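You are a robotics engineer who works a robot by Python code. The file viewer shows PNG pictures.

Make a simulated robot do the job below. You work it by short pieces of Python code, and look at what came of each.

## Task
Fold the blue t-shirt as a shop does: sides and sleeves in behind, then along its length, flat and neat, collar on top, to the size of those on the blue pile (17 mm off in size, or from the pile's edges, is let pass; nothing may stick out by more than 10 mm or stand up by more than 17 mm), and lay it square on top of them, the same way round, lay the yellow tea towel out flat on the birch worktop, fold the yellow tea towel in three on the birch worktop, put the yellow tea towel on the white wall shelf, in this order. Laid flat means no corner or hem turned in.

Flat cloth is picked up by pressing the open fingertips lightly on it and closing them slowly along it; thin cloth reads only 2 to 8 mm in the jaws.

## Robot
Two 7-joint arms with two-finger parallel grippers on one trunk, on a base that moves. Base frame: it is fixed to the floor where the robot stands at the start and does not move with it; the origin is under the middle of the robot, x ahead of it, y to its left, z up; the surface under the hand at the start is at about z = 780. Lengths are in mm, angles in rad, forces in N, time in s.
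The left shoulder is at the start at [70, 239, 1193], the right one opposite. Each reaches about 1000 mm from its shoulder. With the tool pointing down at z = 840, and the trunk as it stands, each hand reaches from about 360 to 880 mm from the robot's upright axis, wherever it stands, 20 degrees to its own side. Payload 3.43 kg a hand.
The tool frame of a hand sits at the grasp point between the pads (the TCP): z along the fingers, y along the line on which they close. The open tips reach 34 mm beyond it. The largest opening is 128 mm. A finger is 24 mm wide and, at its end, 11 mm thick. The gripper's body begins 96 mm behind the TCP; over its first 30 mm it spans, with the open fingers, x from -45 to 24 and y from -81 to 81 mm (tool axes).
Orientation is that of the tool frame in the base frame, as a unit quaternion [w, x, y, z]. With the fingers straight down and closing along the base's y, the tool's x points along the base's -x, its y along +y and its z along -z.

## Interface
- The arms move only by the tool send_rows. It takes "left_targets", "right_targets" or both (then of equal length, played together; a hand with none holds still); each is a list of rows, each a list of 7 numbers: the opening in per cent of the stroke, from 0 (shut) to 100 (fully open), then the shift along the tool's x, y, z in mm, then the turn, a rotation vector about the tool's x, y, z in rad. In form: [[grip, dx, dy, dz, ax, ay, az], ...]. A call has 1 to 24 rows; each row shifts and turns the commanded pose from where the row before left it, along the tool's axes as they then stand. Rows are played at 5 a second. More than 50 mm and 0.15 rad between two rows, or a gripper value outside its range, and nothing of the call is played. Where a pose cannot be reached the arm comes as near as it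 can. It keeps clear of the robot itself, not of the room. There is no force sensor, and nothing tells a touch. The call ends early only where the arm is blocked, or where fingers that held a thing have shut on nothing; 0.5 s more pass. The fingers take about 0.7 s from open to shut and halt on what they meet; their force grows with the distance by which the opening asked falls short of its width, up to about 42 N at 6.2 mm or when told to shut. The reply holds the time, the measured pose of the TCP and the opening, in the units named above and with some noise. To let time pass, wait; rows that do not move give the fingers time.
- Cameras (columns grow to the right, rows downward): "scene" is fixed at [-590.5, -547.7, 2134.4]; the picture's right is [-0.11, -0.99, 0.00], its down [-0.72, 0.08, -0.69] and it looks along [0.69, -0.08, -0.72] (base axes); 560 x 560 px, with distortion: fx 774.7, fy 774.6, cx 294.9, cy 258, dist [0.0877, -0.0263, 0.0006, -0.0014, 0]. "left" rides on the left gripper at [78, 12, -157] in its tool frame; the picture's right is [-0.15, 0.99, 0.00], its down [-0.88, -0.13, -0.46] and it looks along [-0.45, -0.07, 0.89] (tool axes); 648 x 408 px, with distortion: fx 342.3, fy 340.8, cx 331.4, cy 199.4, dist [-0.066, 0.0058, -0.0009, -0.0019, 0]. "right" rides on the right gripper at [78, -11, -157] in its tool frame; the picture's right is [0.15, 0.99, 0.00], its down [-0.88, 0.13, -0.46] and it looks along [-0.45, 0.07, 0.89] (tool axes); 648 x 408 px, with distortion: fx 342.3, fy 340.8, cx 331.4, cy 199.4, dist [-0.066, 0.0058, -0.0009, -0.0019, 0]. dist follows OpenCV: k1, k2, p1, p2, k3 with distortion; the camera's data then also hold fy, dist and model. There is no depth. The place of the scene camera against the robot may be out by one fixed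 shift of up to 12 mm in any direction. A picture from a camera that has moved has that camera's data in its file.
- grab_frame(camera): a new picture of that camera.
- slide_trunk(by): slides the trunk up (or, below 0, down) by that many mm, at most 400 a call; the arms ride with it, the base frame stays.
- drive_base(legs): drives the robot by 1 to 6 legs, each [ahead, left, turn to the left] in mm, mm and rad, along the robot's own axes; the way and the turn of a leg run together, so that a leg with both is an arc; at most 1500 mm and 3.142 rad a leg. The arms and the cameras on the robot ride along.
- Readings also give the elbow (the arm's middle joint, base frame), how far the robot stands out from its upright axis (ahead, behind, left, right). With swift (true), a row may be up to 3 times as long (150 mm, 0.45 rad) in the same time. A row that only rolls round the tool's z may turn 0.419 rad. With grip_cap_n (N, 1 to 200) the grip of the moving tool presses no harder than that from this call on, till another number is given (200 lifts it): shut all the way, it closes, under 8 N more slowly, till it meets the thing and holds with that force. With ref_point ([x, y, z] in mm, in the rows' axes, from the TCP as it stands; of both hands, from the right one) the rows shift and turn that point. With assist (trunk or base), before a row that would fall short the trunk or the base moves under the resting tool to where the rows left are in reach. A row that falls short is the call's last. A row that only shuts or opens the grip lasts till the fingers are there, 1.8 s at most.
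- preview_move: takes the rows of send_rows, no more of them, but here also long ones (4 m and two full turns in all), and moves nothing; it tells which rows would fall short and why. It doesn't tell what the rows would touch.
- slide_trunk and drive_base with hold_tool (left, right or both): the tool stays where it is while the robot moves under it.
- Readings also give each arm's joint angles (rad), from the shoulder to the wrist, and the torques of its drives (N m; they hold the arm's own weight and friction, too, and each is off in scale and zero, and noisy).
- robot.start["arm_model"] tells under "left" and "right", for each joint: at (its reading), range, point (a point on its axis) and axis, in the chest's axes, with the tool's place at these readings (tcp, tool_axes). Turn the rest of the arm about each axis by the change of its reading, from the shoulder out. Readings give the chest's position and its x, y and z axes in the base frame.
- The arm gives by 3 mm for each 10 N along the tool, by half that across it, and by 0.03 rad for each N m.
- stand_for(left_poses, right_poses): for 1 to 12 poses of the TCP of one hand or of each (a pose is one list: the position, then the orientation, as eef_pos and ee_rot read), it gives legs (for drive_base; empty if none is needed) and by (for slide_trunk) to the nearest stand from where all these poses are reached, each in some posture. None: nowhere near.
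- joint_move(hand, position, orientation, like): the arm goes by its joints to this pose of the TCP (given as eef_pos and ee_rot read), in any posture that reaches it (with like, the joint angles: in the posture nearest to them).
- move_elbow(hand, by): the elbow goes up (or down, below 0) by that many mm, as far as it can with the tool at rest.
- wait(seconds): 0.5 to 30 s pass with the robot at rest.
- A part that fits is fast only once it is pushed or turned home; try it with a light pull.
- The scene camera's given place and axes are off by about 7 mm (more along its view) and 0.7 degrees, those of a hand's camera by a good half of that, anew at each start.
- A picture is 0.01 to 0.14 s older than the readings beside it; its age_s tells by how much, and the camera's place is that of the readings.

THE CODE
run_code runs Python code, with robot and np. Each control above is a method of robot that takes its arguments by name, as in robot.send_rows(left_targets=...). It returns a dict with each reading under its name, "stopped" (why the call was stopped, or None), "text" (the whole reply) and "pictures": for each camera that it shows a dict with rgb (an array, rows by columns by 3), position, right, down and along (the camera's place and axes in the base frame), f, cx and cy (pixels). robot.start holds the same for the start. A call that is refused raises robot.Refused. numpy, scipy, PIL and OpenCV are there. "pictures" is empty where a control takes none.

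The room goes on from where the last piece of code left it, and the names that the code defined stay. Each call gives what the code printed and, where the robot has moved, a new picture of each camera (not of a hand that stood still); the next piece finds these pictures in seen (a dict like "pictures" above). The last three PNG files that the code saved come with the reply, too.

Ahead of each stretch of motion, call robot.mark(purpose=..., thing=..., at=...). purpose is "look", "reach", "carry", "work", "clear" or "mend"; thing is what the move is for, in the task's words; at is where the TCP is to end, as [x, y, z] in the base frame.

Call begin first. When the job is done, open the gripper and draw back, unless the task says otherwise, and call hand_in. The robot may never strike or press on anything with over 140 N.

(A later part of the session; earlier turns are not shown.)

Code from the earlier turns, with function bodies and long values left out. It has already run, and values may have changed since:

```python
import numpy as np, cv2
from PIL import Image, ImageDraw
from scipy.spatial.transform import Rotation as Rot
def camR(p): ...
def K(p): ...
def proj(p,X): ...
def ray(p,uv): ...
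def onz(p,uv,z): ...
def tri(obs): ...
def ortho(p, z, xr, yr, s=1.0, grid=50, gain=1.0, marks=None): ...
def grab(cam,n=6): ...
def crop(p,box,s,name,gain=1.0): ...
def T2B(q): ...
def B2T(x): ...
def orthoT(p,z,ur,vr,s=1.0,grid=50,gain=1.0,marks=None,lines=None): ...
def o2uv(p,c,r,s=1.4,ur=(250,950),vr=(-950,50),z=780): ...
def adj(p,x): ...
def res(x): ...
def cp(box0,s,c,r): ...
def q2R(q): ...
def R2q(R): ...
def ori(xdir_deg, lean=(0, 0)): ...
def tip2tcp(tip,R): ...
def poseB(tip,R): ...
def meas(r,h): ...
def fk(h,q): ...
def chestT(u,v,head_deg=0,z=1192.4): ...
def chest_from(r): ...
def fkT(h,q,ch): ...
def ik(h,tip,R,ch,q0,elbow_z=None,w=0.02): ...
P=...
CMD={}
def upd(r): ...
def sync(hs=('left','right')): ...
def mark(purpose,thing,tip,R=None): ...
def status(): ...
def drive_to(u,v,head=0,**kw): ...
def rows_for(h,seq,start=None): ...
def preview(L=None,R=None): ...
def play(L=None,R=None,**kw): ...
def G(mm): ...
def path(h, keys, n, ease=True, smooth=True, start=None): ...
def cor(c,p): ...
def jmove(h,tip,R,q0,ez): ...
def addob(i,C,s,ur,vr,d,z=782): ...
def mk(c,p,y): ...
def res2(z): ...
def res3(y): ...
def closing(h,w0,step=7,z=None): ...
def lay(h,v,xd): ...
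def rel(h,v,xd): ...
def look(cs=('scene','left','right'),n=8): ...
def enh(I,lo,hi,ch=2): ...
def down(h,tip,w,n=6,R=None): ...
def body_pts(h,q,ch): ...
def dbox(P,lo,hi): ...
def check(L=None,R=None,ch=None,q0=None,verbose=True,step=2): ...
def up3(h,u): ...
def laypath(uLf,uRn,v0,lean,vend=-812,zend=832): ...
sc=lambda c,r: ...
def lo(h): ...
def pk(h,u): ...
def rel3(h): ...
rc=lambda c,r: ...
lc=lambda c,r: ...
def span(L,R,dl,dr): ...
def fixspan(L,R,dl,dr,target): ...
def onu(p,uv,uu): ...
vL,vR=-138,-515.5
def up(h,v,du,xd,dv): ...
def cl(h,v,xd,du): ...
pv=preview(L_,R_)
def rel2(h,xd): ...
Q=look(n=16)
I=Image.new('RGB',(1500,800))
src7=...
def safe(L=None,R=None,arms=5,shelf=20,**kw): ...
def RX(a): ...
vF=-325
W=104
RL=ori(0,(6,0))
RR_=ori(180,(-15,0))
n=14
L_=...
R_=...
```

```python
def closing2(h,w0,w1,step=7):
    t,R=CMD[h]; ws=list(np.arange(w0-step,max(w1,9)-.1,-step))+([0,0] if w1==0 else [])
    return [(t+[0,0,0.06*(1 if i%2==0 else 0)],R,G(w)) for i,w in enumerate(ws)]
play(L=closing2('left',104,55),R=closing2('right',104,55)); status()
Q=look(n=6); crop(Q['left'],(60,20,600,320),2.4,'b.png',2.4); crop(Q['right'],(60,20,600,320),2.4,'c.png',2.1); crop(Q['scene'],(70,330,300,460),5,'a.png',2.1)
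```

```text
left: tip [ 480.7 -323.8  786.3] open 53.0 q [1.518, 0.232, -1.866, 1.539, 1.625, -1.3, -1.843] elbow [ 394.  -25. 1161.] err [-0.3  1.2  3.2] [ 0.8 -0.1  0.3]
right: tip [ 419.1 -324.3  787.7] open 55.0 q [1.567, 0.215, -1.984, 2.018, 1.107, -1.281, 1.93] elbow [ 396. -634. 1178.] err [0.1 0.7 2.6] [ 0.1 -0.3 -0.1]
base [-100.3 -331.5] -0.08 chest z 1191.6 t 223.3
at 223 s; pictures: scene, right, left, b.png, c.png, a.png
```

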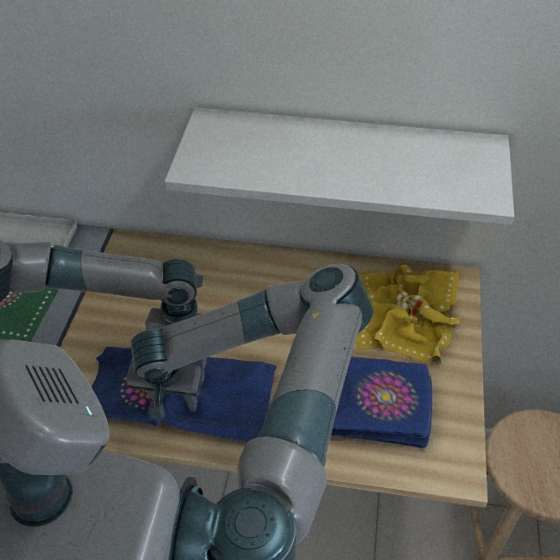

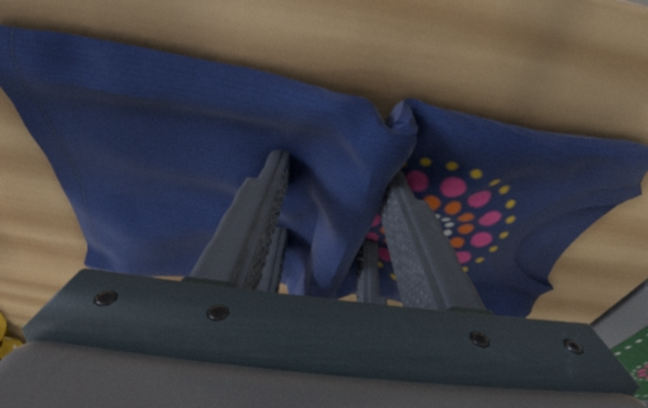

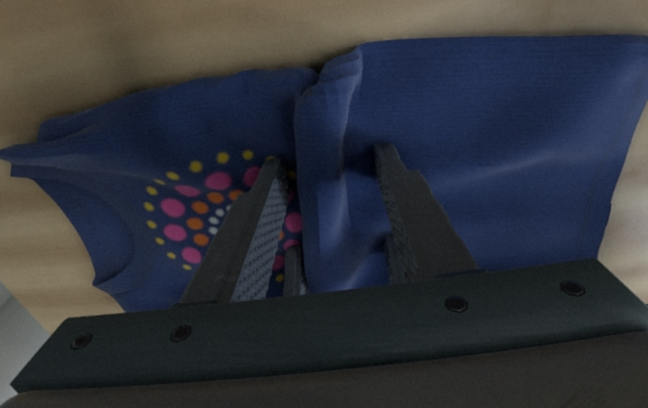

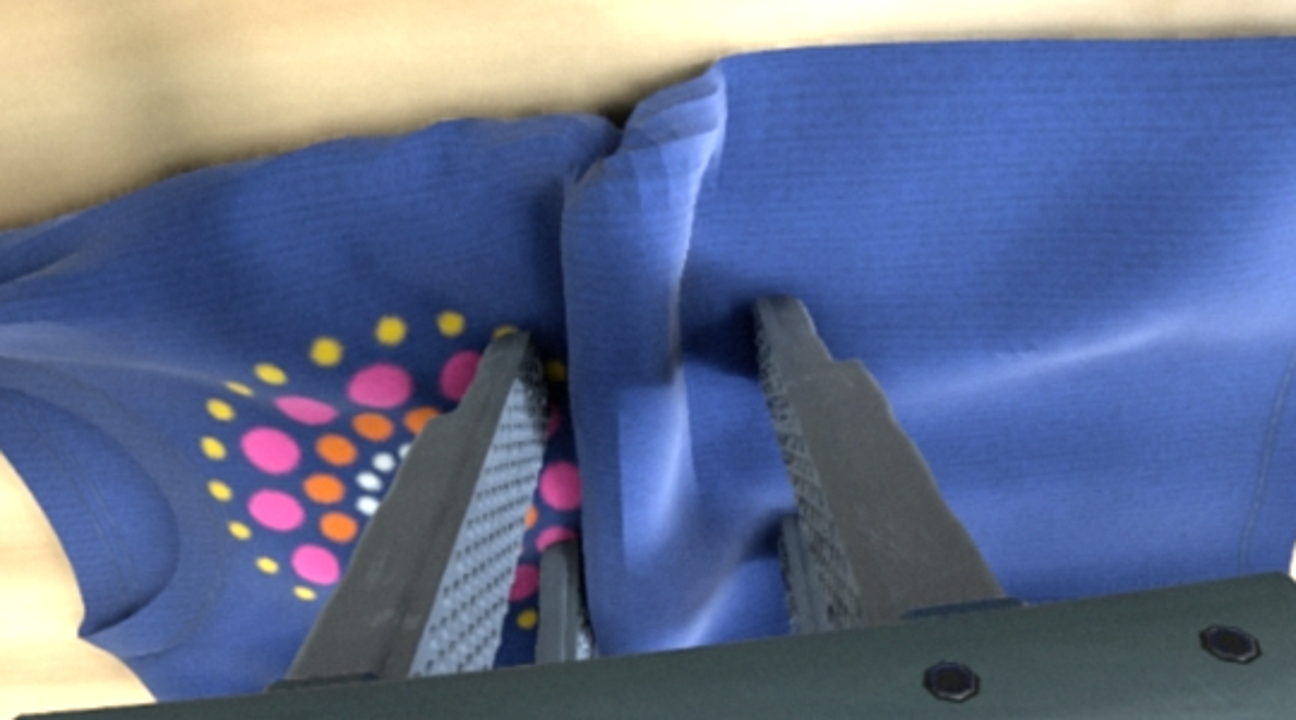

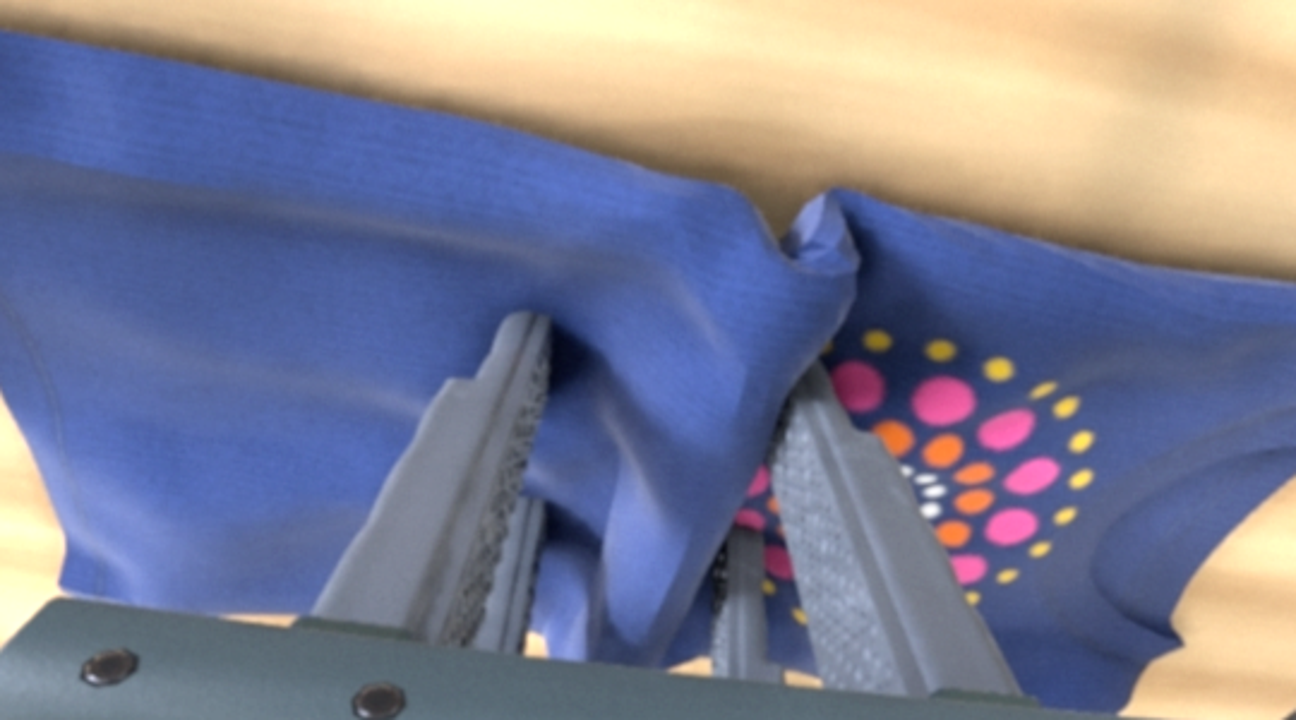

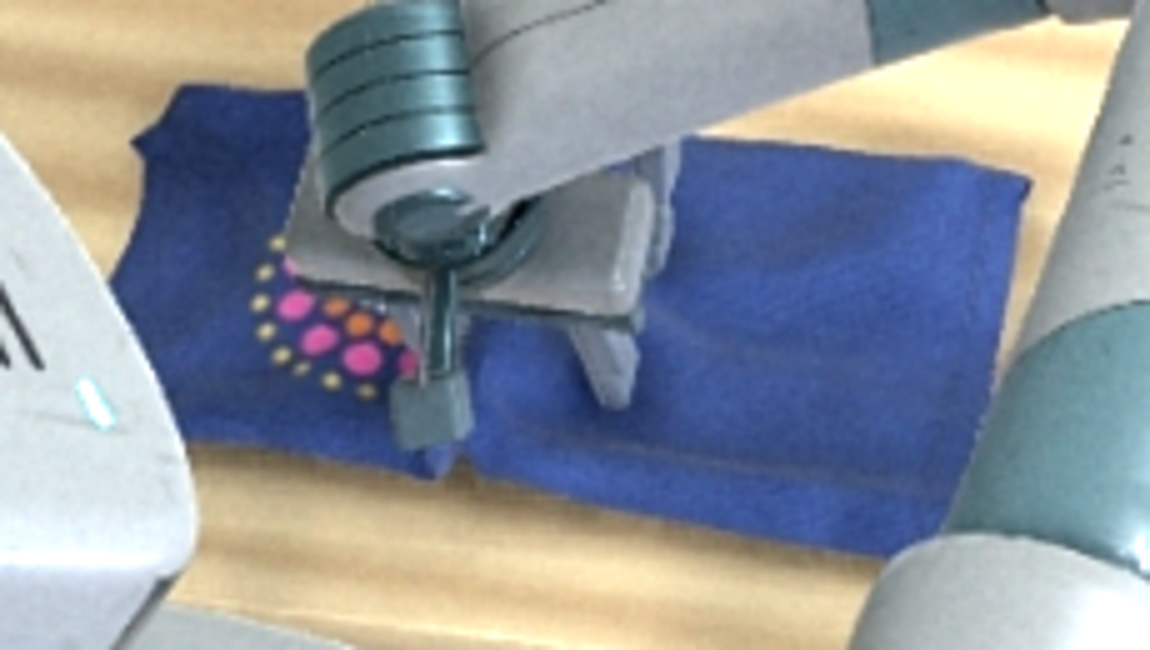

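```python
import inspect
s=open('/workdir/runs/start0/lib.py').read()
print(s[:s.index('def ori(')])
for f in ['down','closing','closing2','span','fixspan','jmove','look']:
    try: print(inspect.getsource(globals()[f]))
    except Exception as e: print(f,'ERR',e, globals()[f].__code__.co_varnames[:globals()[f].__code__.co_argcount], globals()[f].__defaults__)
status()
```

```text
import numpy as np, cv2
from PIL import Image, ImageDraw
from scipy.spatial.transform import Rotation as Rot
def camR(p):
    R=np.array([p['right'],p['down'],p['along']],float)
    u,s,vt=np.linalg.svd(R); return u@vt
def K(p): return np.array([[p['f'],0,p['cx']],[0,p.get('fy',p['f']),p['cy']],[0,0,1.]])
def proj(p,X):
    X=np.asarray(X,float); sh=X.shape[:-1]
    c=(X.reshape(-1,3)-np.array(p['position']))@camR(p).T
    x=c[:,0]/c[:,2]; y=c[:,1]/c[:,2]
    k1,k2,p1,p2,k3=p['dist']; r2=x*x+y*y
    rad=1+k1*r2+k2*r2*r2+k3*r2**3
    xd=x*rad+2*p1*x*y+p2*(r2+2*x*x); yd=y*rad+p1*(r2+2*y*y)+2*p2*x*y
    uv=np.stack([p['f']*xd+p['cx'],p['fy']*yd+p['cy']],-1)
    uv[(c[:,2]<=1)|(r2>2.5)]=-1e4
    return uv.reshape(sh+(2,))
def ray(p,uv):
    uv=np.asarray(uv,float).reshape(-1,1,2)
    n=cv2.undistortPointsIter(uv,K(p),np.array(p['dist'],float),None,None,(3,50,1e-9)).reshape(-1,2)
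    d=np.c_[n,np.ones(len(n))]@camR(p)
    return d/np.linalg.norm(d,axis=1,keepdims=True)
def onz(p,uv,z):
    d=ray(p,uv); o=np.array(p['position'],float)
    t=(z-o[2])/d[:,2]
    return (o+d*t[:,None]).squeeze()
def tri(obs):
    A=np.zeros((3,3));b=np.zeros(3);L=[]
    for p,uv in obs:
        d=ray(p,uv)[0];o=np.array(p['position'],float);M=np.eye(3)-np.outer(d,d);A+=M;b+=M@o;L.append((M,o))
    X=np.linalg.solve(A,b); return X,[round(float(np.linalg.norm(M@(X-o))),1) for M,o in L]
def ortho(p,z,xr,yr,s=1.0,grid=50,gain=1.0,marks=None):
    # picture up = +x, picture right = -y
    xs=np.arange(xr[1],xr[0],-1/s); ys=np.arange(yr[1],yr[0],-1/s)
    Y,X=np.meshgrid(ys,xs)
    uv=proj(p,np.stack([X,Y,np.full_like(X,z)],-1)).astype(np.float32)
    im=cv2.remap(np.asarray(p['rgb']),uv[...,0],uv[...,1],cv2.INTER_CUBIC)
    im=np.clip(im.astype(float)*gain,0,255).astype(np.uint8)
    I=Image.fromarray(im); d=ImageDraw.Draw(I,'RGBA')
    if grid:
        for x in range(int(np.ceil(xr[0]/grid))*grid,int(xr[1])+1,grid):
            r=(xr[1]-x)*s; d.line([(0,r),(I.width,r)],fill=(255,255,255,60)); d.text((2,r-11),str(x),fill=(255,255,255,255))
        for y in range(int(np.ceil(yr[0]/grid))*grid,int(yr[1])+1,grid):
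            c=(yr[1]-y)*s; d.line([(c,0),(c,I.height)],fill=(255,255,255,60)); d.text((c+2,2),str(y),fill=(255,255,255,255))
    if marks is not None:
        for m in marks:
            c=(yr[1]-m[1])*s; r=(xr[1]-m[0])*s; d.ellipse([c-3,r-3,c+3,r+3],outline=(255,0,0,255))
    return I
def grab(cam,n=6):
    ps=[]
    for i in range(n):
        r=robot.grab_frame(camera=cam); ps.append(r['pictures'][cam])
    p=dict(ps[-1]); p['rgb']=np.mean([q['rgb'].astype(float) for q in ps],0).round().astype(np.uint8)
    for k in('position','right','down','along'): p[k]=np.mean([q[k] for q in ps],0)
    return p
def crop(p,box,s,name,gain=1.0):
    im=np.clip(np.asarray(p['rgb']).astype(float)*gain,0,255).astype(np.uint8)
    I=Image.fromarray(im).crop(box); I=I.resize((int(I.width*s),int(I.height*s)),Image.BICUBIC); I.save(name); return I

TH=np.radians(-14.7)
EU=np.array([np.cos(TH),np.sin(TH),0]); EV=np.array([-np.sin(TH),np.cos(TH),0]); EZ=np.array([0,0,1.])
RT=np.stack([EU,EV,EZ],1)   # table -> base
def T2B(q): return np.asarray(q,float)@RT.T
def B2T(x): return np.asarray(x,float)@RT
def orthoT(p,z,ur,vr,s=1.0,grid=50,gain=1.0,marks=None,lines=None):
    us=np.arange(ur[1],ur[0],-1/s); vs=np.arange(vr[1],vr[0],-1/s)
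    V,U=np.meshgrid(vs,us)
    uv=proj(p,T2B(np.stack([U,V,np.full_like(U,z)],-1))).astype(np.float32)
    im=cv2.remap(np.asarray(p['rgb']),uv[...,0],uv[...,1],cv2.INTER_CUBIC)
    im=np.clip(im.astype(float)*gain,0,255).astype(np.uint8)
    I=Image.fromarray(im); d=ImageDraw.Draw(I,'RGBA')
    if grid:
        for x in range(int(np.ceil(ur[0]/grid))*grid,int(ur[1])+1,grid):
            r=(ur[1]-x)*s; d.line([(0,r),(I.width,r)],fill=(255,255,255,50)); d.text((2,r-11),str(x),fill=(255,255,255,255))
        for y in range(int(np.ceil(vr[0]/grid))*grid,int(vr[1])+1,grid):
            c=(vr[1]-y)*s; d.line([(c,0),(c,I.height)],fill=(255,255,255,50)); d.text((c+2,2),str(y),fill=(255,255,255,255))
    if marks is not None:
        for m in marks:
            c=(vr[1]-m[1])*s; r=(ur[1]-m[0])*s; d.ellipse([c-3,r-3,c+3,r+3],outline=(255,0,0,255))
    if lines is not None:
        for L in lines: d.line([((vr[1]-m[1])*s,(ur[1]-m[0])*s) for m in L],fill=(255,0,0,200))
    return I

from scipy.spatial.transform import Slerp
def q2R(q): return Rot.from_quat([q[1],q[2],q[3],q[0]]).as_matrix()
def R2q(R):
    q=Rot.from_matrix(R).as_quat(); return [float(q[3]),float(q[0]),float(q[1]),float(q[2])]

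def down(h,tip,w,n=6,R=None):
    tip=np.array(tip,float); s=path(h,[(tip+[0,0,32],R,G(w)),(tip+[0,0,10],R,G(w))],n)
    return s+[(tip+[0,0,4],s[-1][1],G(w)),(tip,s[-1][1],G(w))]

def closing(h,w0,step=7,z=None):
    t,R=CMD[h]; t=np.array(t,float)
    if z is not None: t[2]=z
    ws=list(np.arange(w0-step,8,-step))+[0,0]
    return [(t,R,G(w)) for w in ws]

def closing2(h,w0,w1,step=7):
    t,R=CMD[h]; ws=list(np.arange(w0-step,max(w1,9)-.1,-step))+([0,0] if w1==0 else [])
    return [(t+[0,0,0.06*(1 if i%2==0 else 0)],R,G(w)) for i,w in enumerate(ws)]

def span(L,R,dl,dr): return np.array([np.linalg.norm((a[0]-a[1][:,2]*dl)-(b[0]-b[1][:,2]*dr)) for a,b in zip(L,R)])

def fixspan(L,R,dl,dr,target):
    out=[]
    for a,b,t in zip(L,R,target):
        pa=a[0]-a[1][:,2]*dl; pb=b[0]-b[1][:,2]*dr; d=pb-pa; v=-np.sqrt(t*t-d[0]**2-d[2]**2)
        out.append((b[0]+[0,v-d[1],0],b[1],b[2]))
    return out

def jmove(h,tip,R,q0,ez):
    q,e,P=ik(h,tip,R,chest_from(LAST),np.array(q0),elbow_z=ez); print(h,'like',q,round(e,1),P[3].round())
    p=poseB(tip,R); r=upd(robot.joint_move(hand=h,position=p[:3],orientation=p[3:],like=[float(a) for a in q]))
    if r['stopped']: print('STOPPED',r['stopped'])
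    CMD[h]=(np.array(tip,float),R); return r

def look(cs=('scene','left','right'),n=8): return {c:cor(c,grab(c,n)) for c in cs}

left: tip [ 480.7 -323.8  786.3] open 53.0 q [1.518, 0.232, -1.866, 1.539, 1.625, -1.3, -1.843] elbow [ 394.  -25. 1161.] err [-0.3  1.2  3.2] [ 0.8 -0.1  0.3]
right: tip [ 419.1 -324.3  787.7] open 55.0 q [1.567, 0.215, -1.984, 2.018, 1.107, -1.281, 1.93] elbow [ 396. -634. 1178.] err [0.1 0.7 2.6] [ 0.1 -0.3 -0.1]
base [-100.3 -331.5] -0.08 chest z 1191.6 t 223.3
at 223 s; pictures: none, as the robot has not moved
```

```python
mark('reach','blue t-shirt',CMD['left'][0],CMD['left'][1])
r=play(L=closing2('left',55,0),R=closing2('right',55,0))
status()
P=look()
orthoT(P['scene'],790,(300,650),(-620,-50),2,50,1.3).save('a.png')
Image.fromarray(P['left']['rgb']).resize((1296,816),Image.BICUBIC).save('b.png')
Image.fromarray(P['right']['rgb']).resize((1296,816),Image.BICUBIC).save('c.png')
```

```text
STOPPED stopped in row 6 (left hand): the held thing left the tool; the commanded pose is now the measured one clock: 226.5
left_eef_pos: [386.0, -437.0, 821.9]
left_ee_rot: [-0.009, 0.991, -0.125, -0.052]
left_opening: 11.5
left_joint angles: [1.52, 0.237, -1.859, 1.545, 1.627, -1.3, -1.843]
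left_joint torques: [25.47, 1.13, 9.1, 0.01, 0.25, 0.44, 0.28]
left_elbow: [375.0, -122.0, 1161.0]
right_eef_pos: [314.6, -417.8, 821.4]
right_ee_rot: [0.129, 0.126, 0.983, -0.018]
right_opening: 14.4
right_joint angles: [1.571, 0.213, -1.983, 2.016, 1.117, -1.286, 1.923]
right_joint torques: [25.32, -1.46, 6.64, 0.68, -0.16, -0.21, 0.07]
right_elbow: [222.0, -713.0, 1179.0]
left joints allow a turn about the tool's z of: [1.047, -4.887]
right joints allow a turn about the tool's z of: [1.571, -5.236]
trunk travel left (down, up): [-672.0, 268.0]
robot x, y, heading: [-181.1, -295.2, -0.258]
stands out: [700.0, 300.0, 380.0, 380.0]
chest position: [-175.0, -297.3, 1191.4]
chest axes: [[0.9671, -0.2543, -0.0044], [0.2543, 0.9671, -0.0001], [0.0042, -0.001, 1.0]]
stopped in row 6 (left hand): the held thing left the tool; the commanded pose is now the measured one
Traceback (most recent call last):
  File "code68", line 2, in <module>
    r=play(L=closing2('left',55,0),R=closing2('right',55,0))
RuntimeError: stopped
at 226 s; pictures: scene, right, left
```

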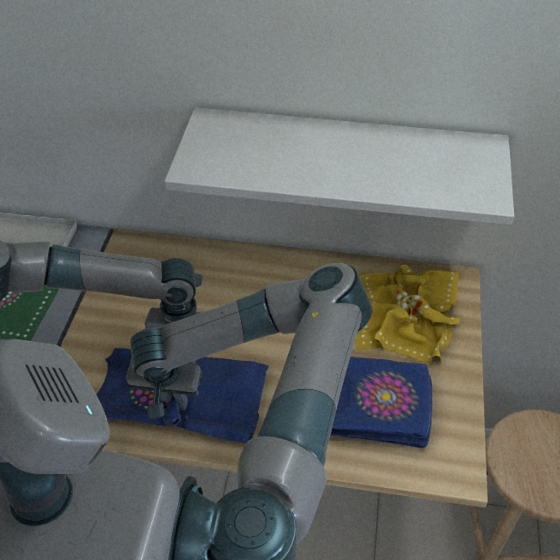

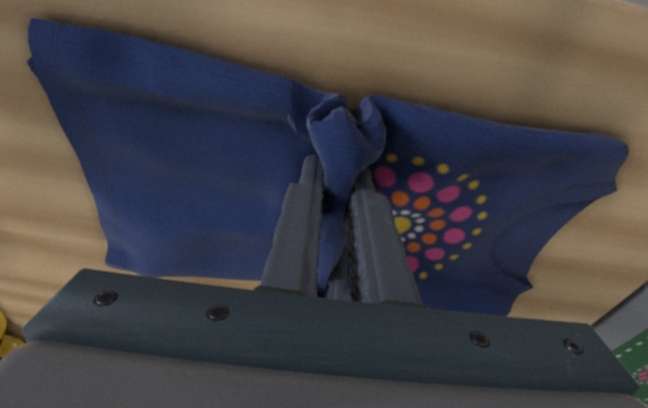

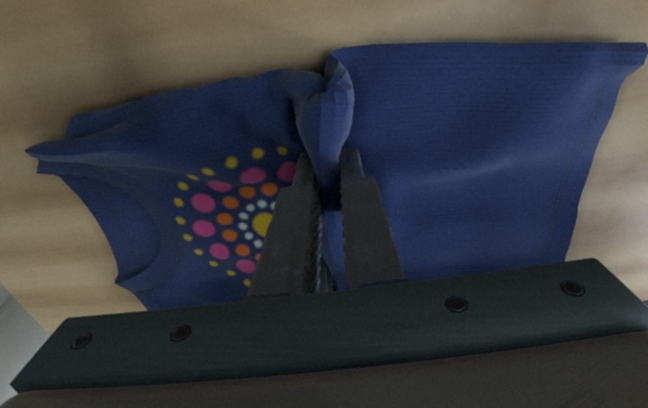

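```python
status()
tl=np.array([481,-325,785.]); tr=np.array([419,-325,787.])
r=play(L=[(tl,RL,0),(tl,RL,0)],R=[(tr,RR_,0),(tr,RR_,0)])
status()
P=look()
orthoT(P['scene'],790,(300,650),(-620,-50),2,50,1.3).save('a.png')
crop(P['left'],(0,0,648,408),2,'b.png',1.6)
crop(P['right'],(0,0,648,408),2,'c.png',1.4)
```

```text
left: tip [ 480.7 -324.6  788.1] open 11.5 q [1.52, 0.237, -1.859, 1.545, 1.627, -1.3, -1.843] elbow [ 394.  -23. 1161.] err [0. 0. 0.] [0. 0. 0.]
right: tip [ 419.1 -324.4  788.6] open 14.4 q [1.571, 0.213, -1.983, 2.016, 1.117, -1.286, 1.923] elbow [ 396. -633. 1179.] err [0. 0. 0.] [0. 0. 0.]
base [-100.3 -331.5] -0.08 chest z 1191.4 t 226.5
left: tip [ 480.9 -324.9  787.5] open 7.8 q [1.517, 0.239, -1.857, 1.545, 1.621, -1.297, -1.852] elbow [ 393.  -22. 1160.] err [-0.1  0.1  2.5] [ 0.1 -0.2 -0.2]
right: tip [ 418.9 -324.5  788. ] open 8.8 q [1.567, 0.215, -1.983, 2.016, 1.114, -1.285, 1.922] elbow [ 396. -633. 1178.] err [-0.1  0.5  1. ] [-0.2 -0.1  0.1]
base [-100.3 -331.5] -0.08 chest z 1191.7 t 227.4
at 227 s; pictures: scene, right, left, a.png, b.png, c.png
```

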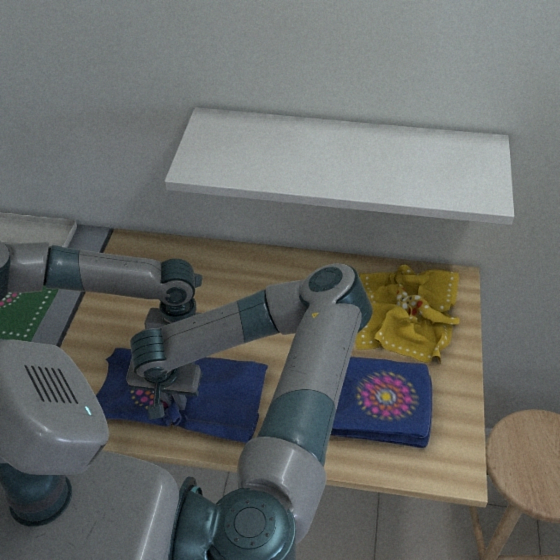

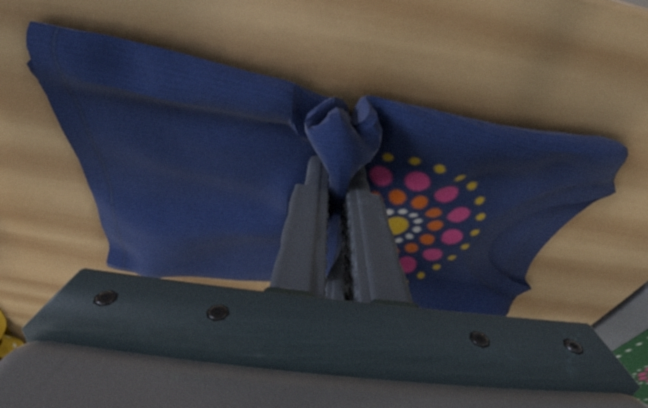

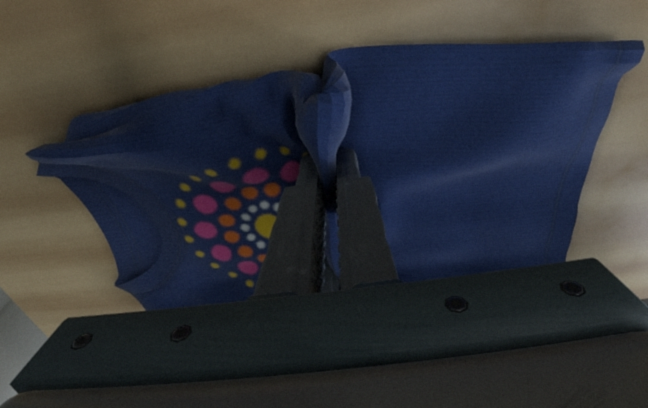

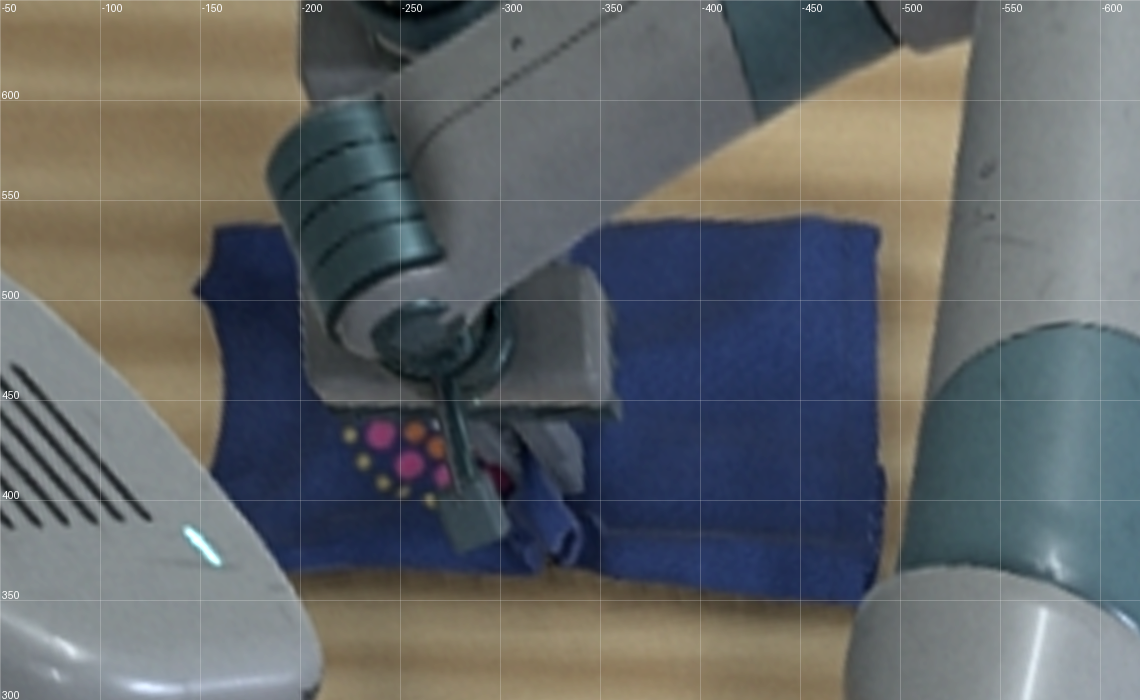

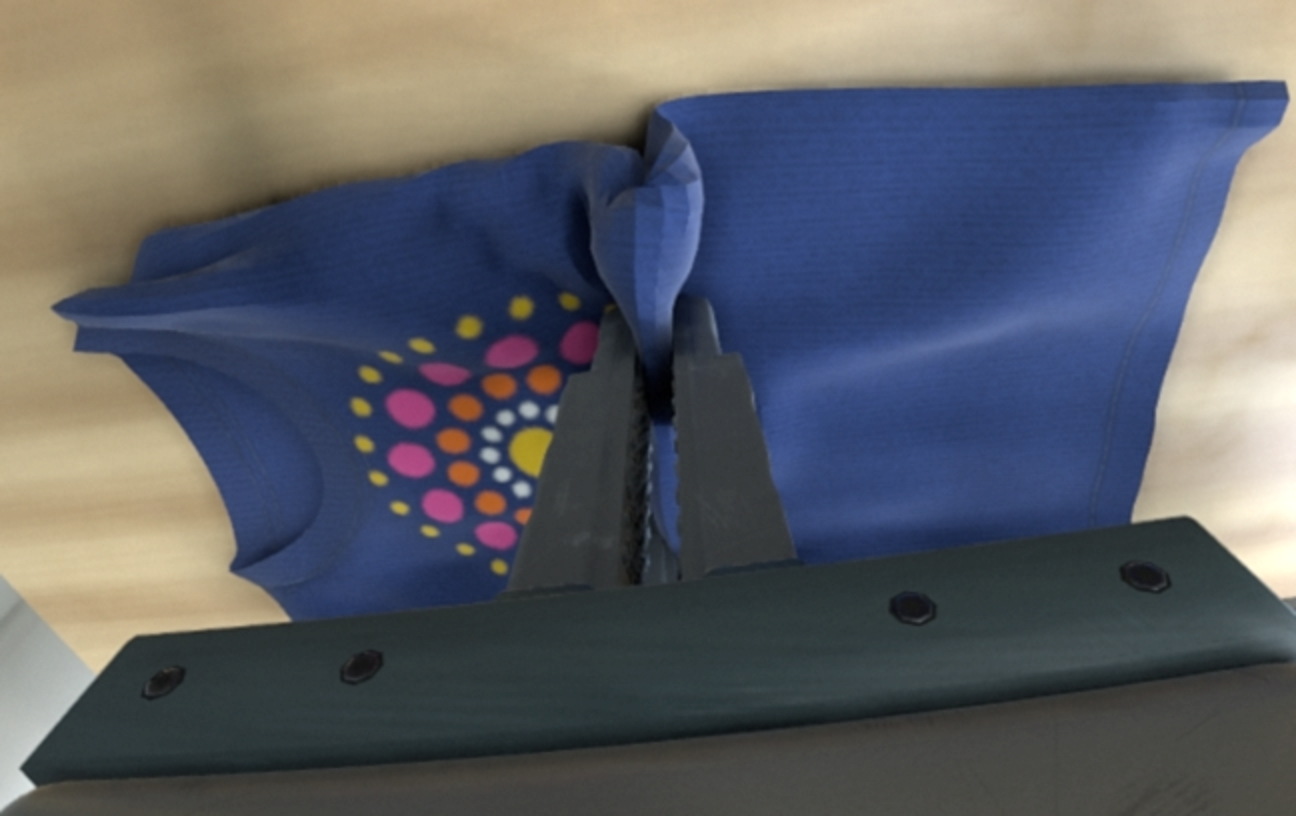

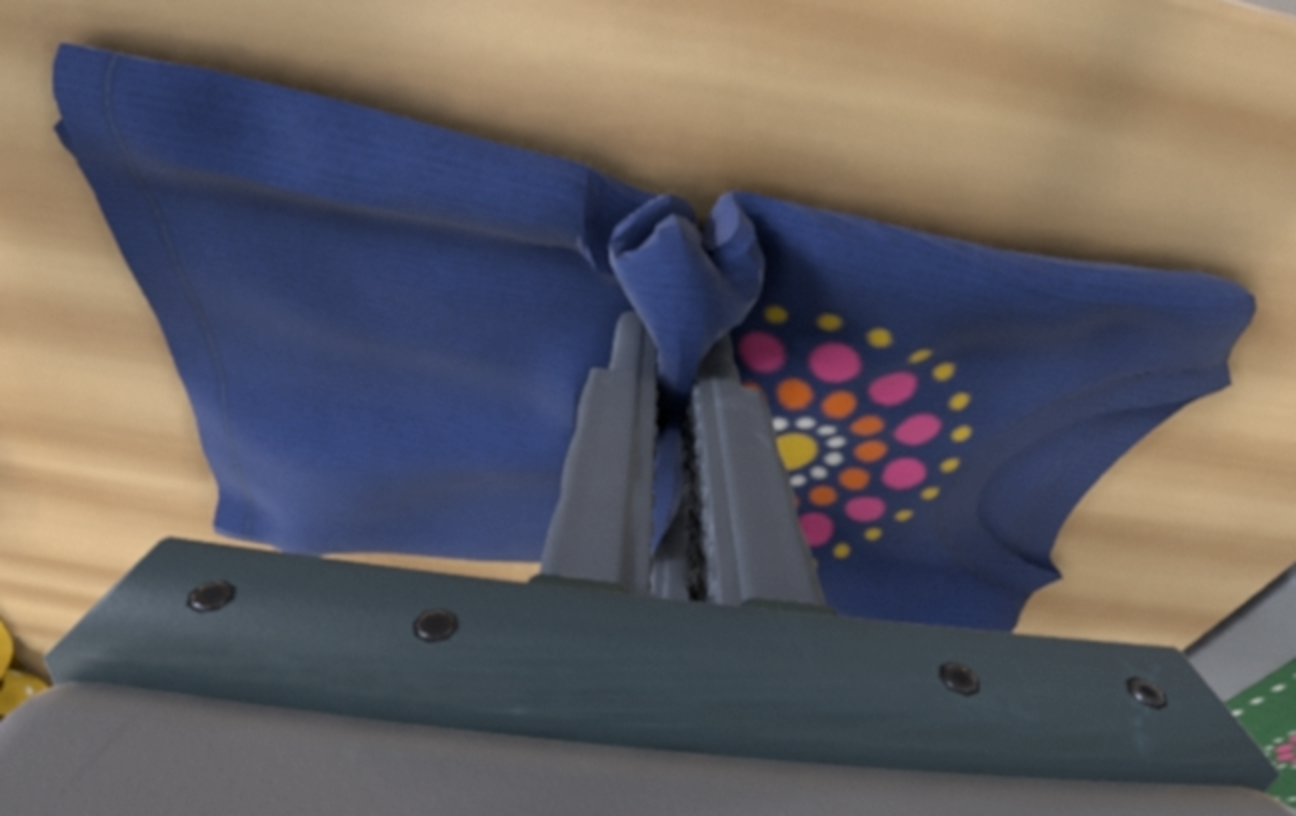

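```python
def both(keys,n,du=62,dz=2):
    L=path('left',[((k[0]+du/2,k[1],k[2]),RX(k[3])@RL,k[4] if len(k)>4 else None) for k in keys],n)
    R=path('right',[((k[0]-du/2,k[1],k[2]+dz),RX(k[3])@RR_,k[4] if len(k)>4 else None) for k in keys],n)
    return L,R
L,R=both([(450,-305,815,0),(450,-235,890,0),(450,-170,960,0),(450,-160,985,0)],13)
safe(L,R)
mark('work','blue t-shirt',L[-1][0],L[-1][1])
play(L,R); status()
P=look()
crop(P['scene'],(40,230,330,480),4,'a.png',1.3)
crop(P['left'],(0,0,648,408),2,'b.png',1.6)
crop(P['right'],(0,0,648,408),2,'c.png',1.4)
```

```text
{'arms': 25, 'shelfL': 78, 'shelfR': 199, 'wall': 299, 'err': 0} {'left': [1.81, 0.61, -1.75, 1.75, 1.85, -1.54, -2.03], 'right': [1.82, -0.1, -1.67, 1.69, 1.54, -1.47, 1.8]}
every row is in reach
left: tip [ 481.4 -160.   983.3] open 7.5 q [1.817, 0.614, -1.756, 1.766, 1.848, -1.536, -2.023] elbow [ 330.  128. 1276.] err [ 0.4  0.  -1.7] [ 0.  -0.1 -0.2]
right: tip [ 419. -160.  986.] open 8.6 q [1.824, -0.103, -1.672, 1.71, 1.538, -1.47, 1.815] elbow [ 381. -495. 1295.] err [ 0. -0. -1.] [ 0.1 -0.3  0.1]
base [-100.3 -331.5] -0.08 chest z 1191.5 t 231.3
at 232 s; pictures: scene, right, left, a.png, b.png, c.png
```

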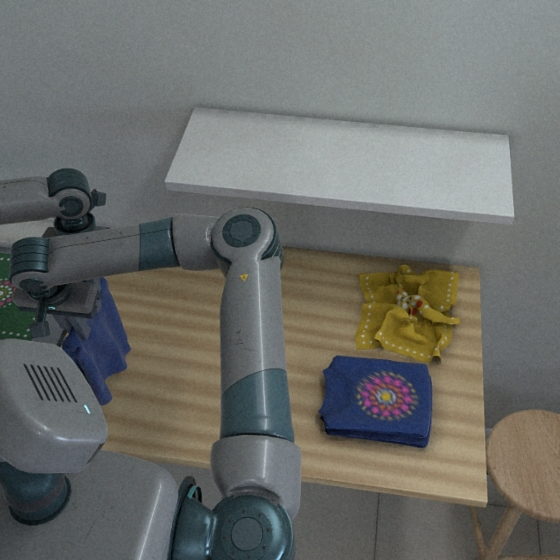

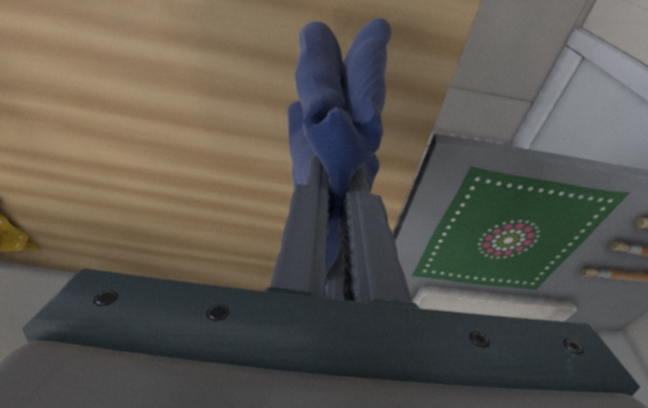

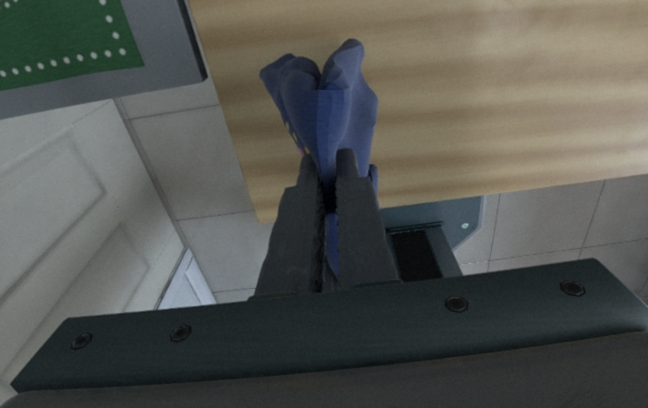

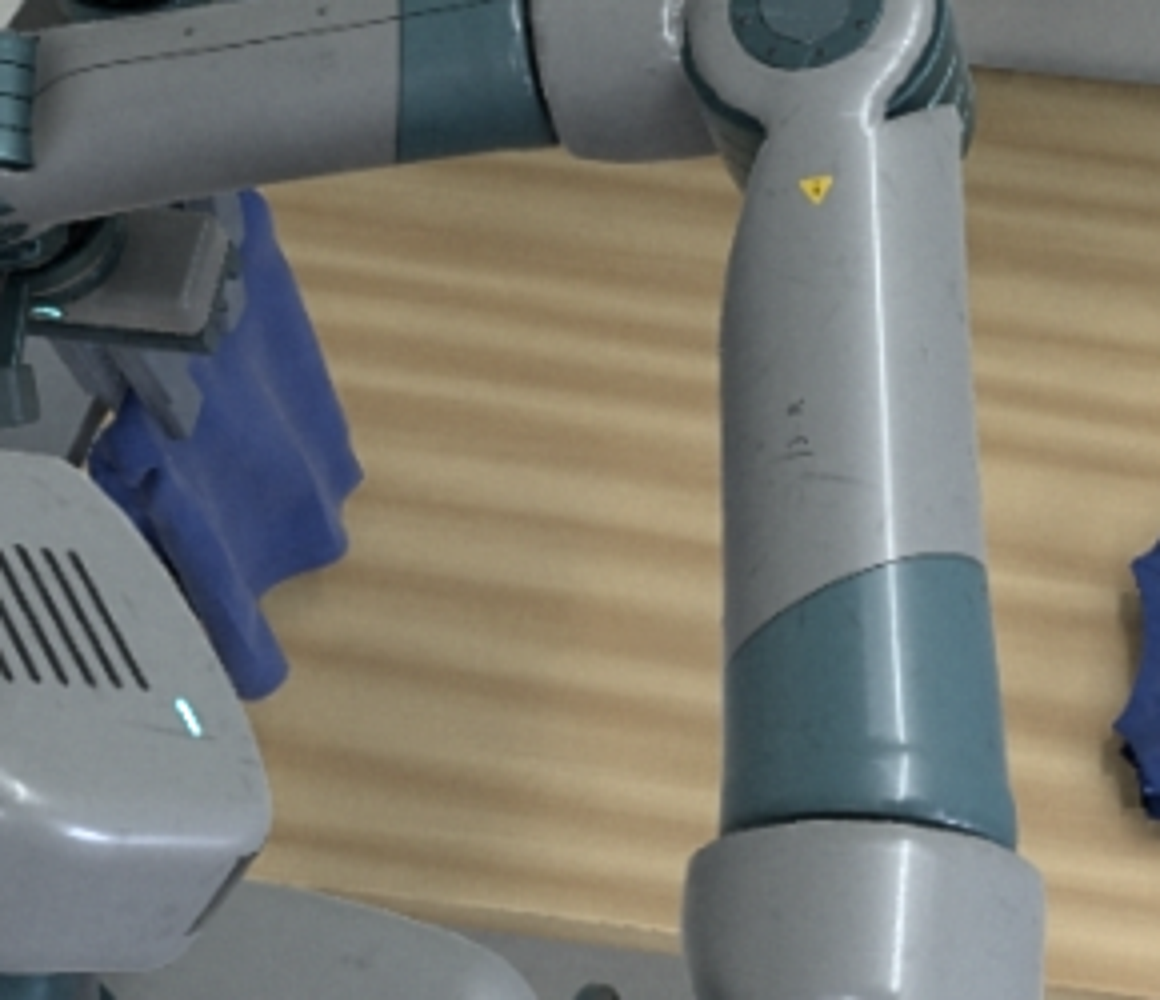

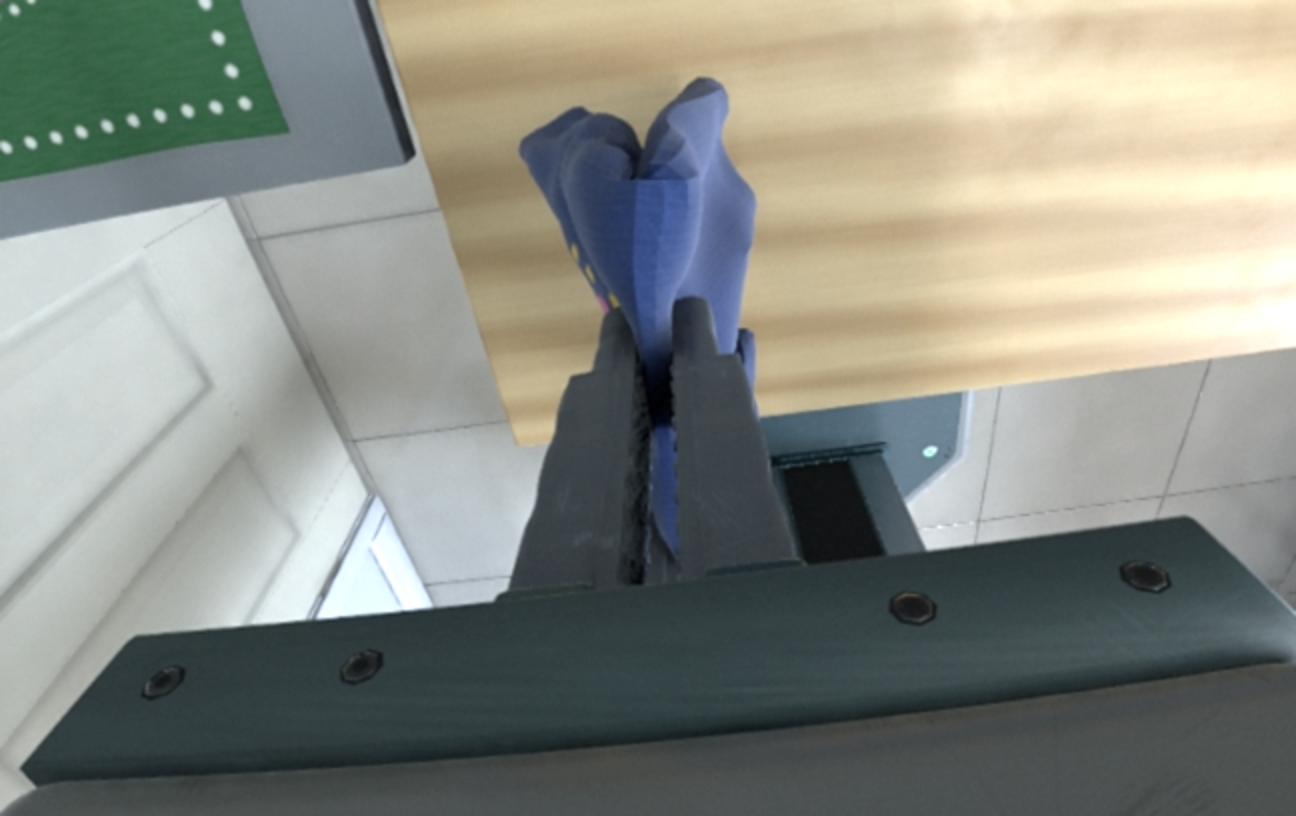

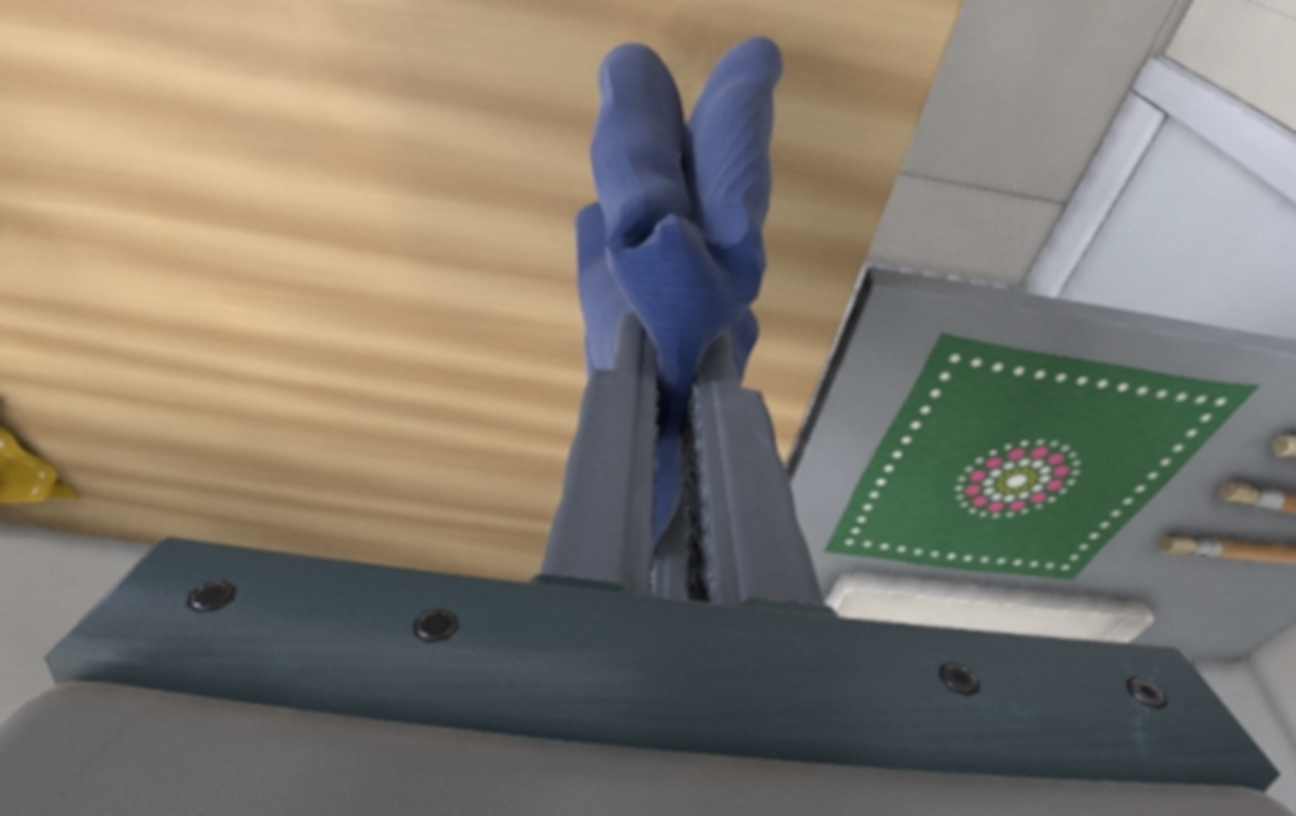

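```python
for nm,c,uv in [('near hem','right',(630/2,44/2)),('near collar','right',(762/2,38/2)),('far hem','left',(707/2,78/2)),('far collar','left',(580/2,108/2)),('far collar tip','left',(522/2,150/2)),('near ridge','right',(668/2,218/2)),('far ridge','left',(640/2,180/2))]:
    print(nm,[B2T(onz(P[c],uv,z)).round().tolist() for z in (820,850,900,960,1000,1020)])
s=P['scene']
for nm,uv in [('near hem',(260,697)),('far hem',(362,478)),('far top',(250,190)),('near top',(90,460))]:
    uv=(40+uv[0]/4,230+uv[1]/4)
    print(nm,[B2T(onz(s,uv,z)).round().tolist() for z in (820,830,850,1000,1020)])
print(tri([(s,(40+258/4,230+697/4)),(P['right'],(630/2,44/2))]), B2T(tri([(s,(40+258/4,230+697/4)),(P['right'],(630/2,44/2))])[0]))
orthoT(s,813,(330,620),(-900,-550),3,50,1.4).save('a.png')
```

```text
near hem [[376.0, -189.0, 820.0], [368.0, -188.0, 850.0], [355.0, -186.0, 900.0], [339.0, -183.0, 960.0], [329.0, -181.0, 1000.0], [324.0, -180.0, 1020.0]]
near collar [[364.0, -132.0, 820.0], [357.0, -136.0, 850.0], [346.0, -142.0, 900.0], [333.0, -150.0, 960.0], [324.0, -155.0, 1000.0], [319.0, -158.0, 1020.0]]
far hem [[528.0, -191.0, 820.0], [532.0, -189.0, 850.0], [540.0, -187.0, 900.0], [548.0, -183.0, 960.0], [554.0, -181.0, 1000.0], [557.0, -180.0, 1020.0]]
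far collar [[524.0, -130.0, 820.0], [528.0, -134.0, 850.0], [536.0, -140.0, 900.0], [546.0, -147.0, 960.0], [552.0, -152.0, 1000.0], [555.0, -154.0, 1020.0]]
far collar tip [[509.0, -98.0, 820.0], [515.0, -104.0, 850.0], [525.0, -115.0, 900.0], [537.0, -128.0, 960.0], [545.0, -137.0, 1000.0], [549.0, -141.0, 1020.0]]
near ridge [[458.0, -160.0, 820.0], [443.0, -162.0, 850.0], [417.0, -164.0, 900.0], [387.0, -166.0, 960.0], [366.0, -168.0, 1000.0], [356.0, -169.0, 1020.0]]
far ridge [[486.0, -152.0, 820.0], [494.0, -154.0, 850.0], [507.0, -157.0, 900.0], [523.0, -160.0, 960.0], [534.0, -163.0, 1000.0], [539.0, -164.0, 1020.0]]
near hem [[376.0, -192.0, 820.0], [370.0, -196.0, 830.0], [358.0, -203.0, 850.0], [265.0, -259.0, 1000.0], [253.0, -267.0, 1020.0]]
far hem [[514.0, -202.0, 820.0], [507.0, -206.0, 830.0], [493.0, -213.0, 850.0], [384.0, -268.0, 1000.0], [370.0, -276.0, 1020.0]]
far top [[705.0, -80.0, 820.0], [697.0, -85.0, 830.0], [679.0, -94.0, 850.0], [549.0, -163.0, 1000.0], [532.0, -172.0, 1020.0]]
near top [[507.0, -58.0, 820.0], [499.0, -63.0, 830.0], [485.0, -72.0, 850.0], [377.0, -144.0, 1000.0], [363.0, -153.0, 1020.0]]
(array([ 316.18, -279.4 ,  818.3 ]), [0.8, 0.8]) [ 376.73 -190.02  818.3 ]
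at 232 s; pictures: a.png
```

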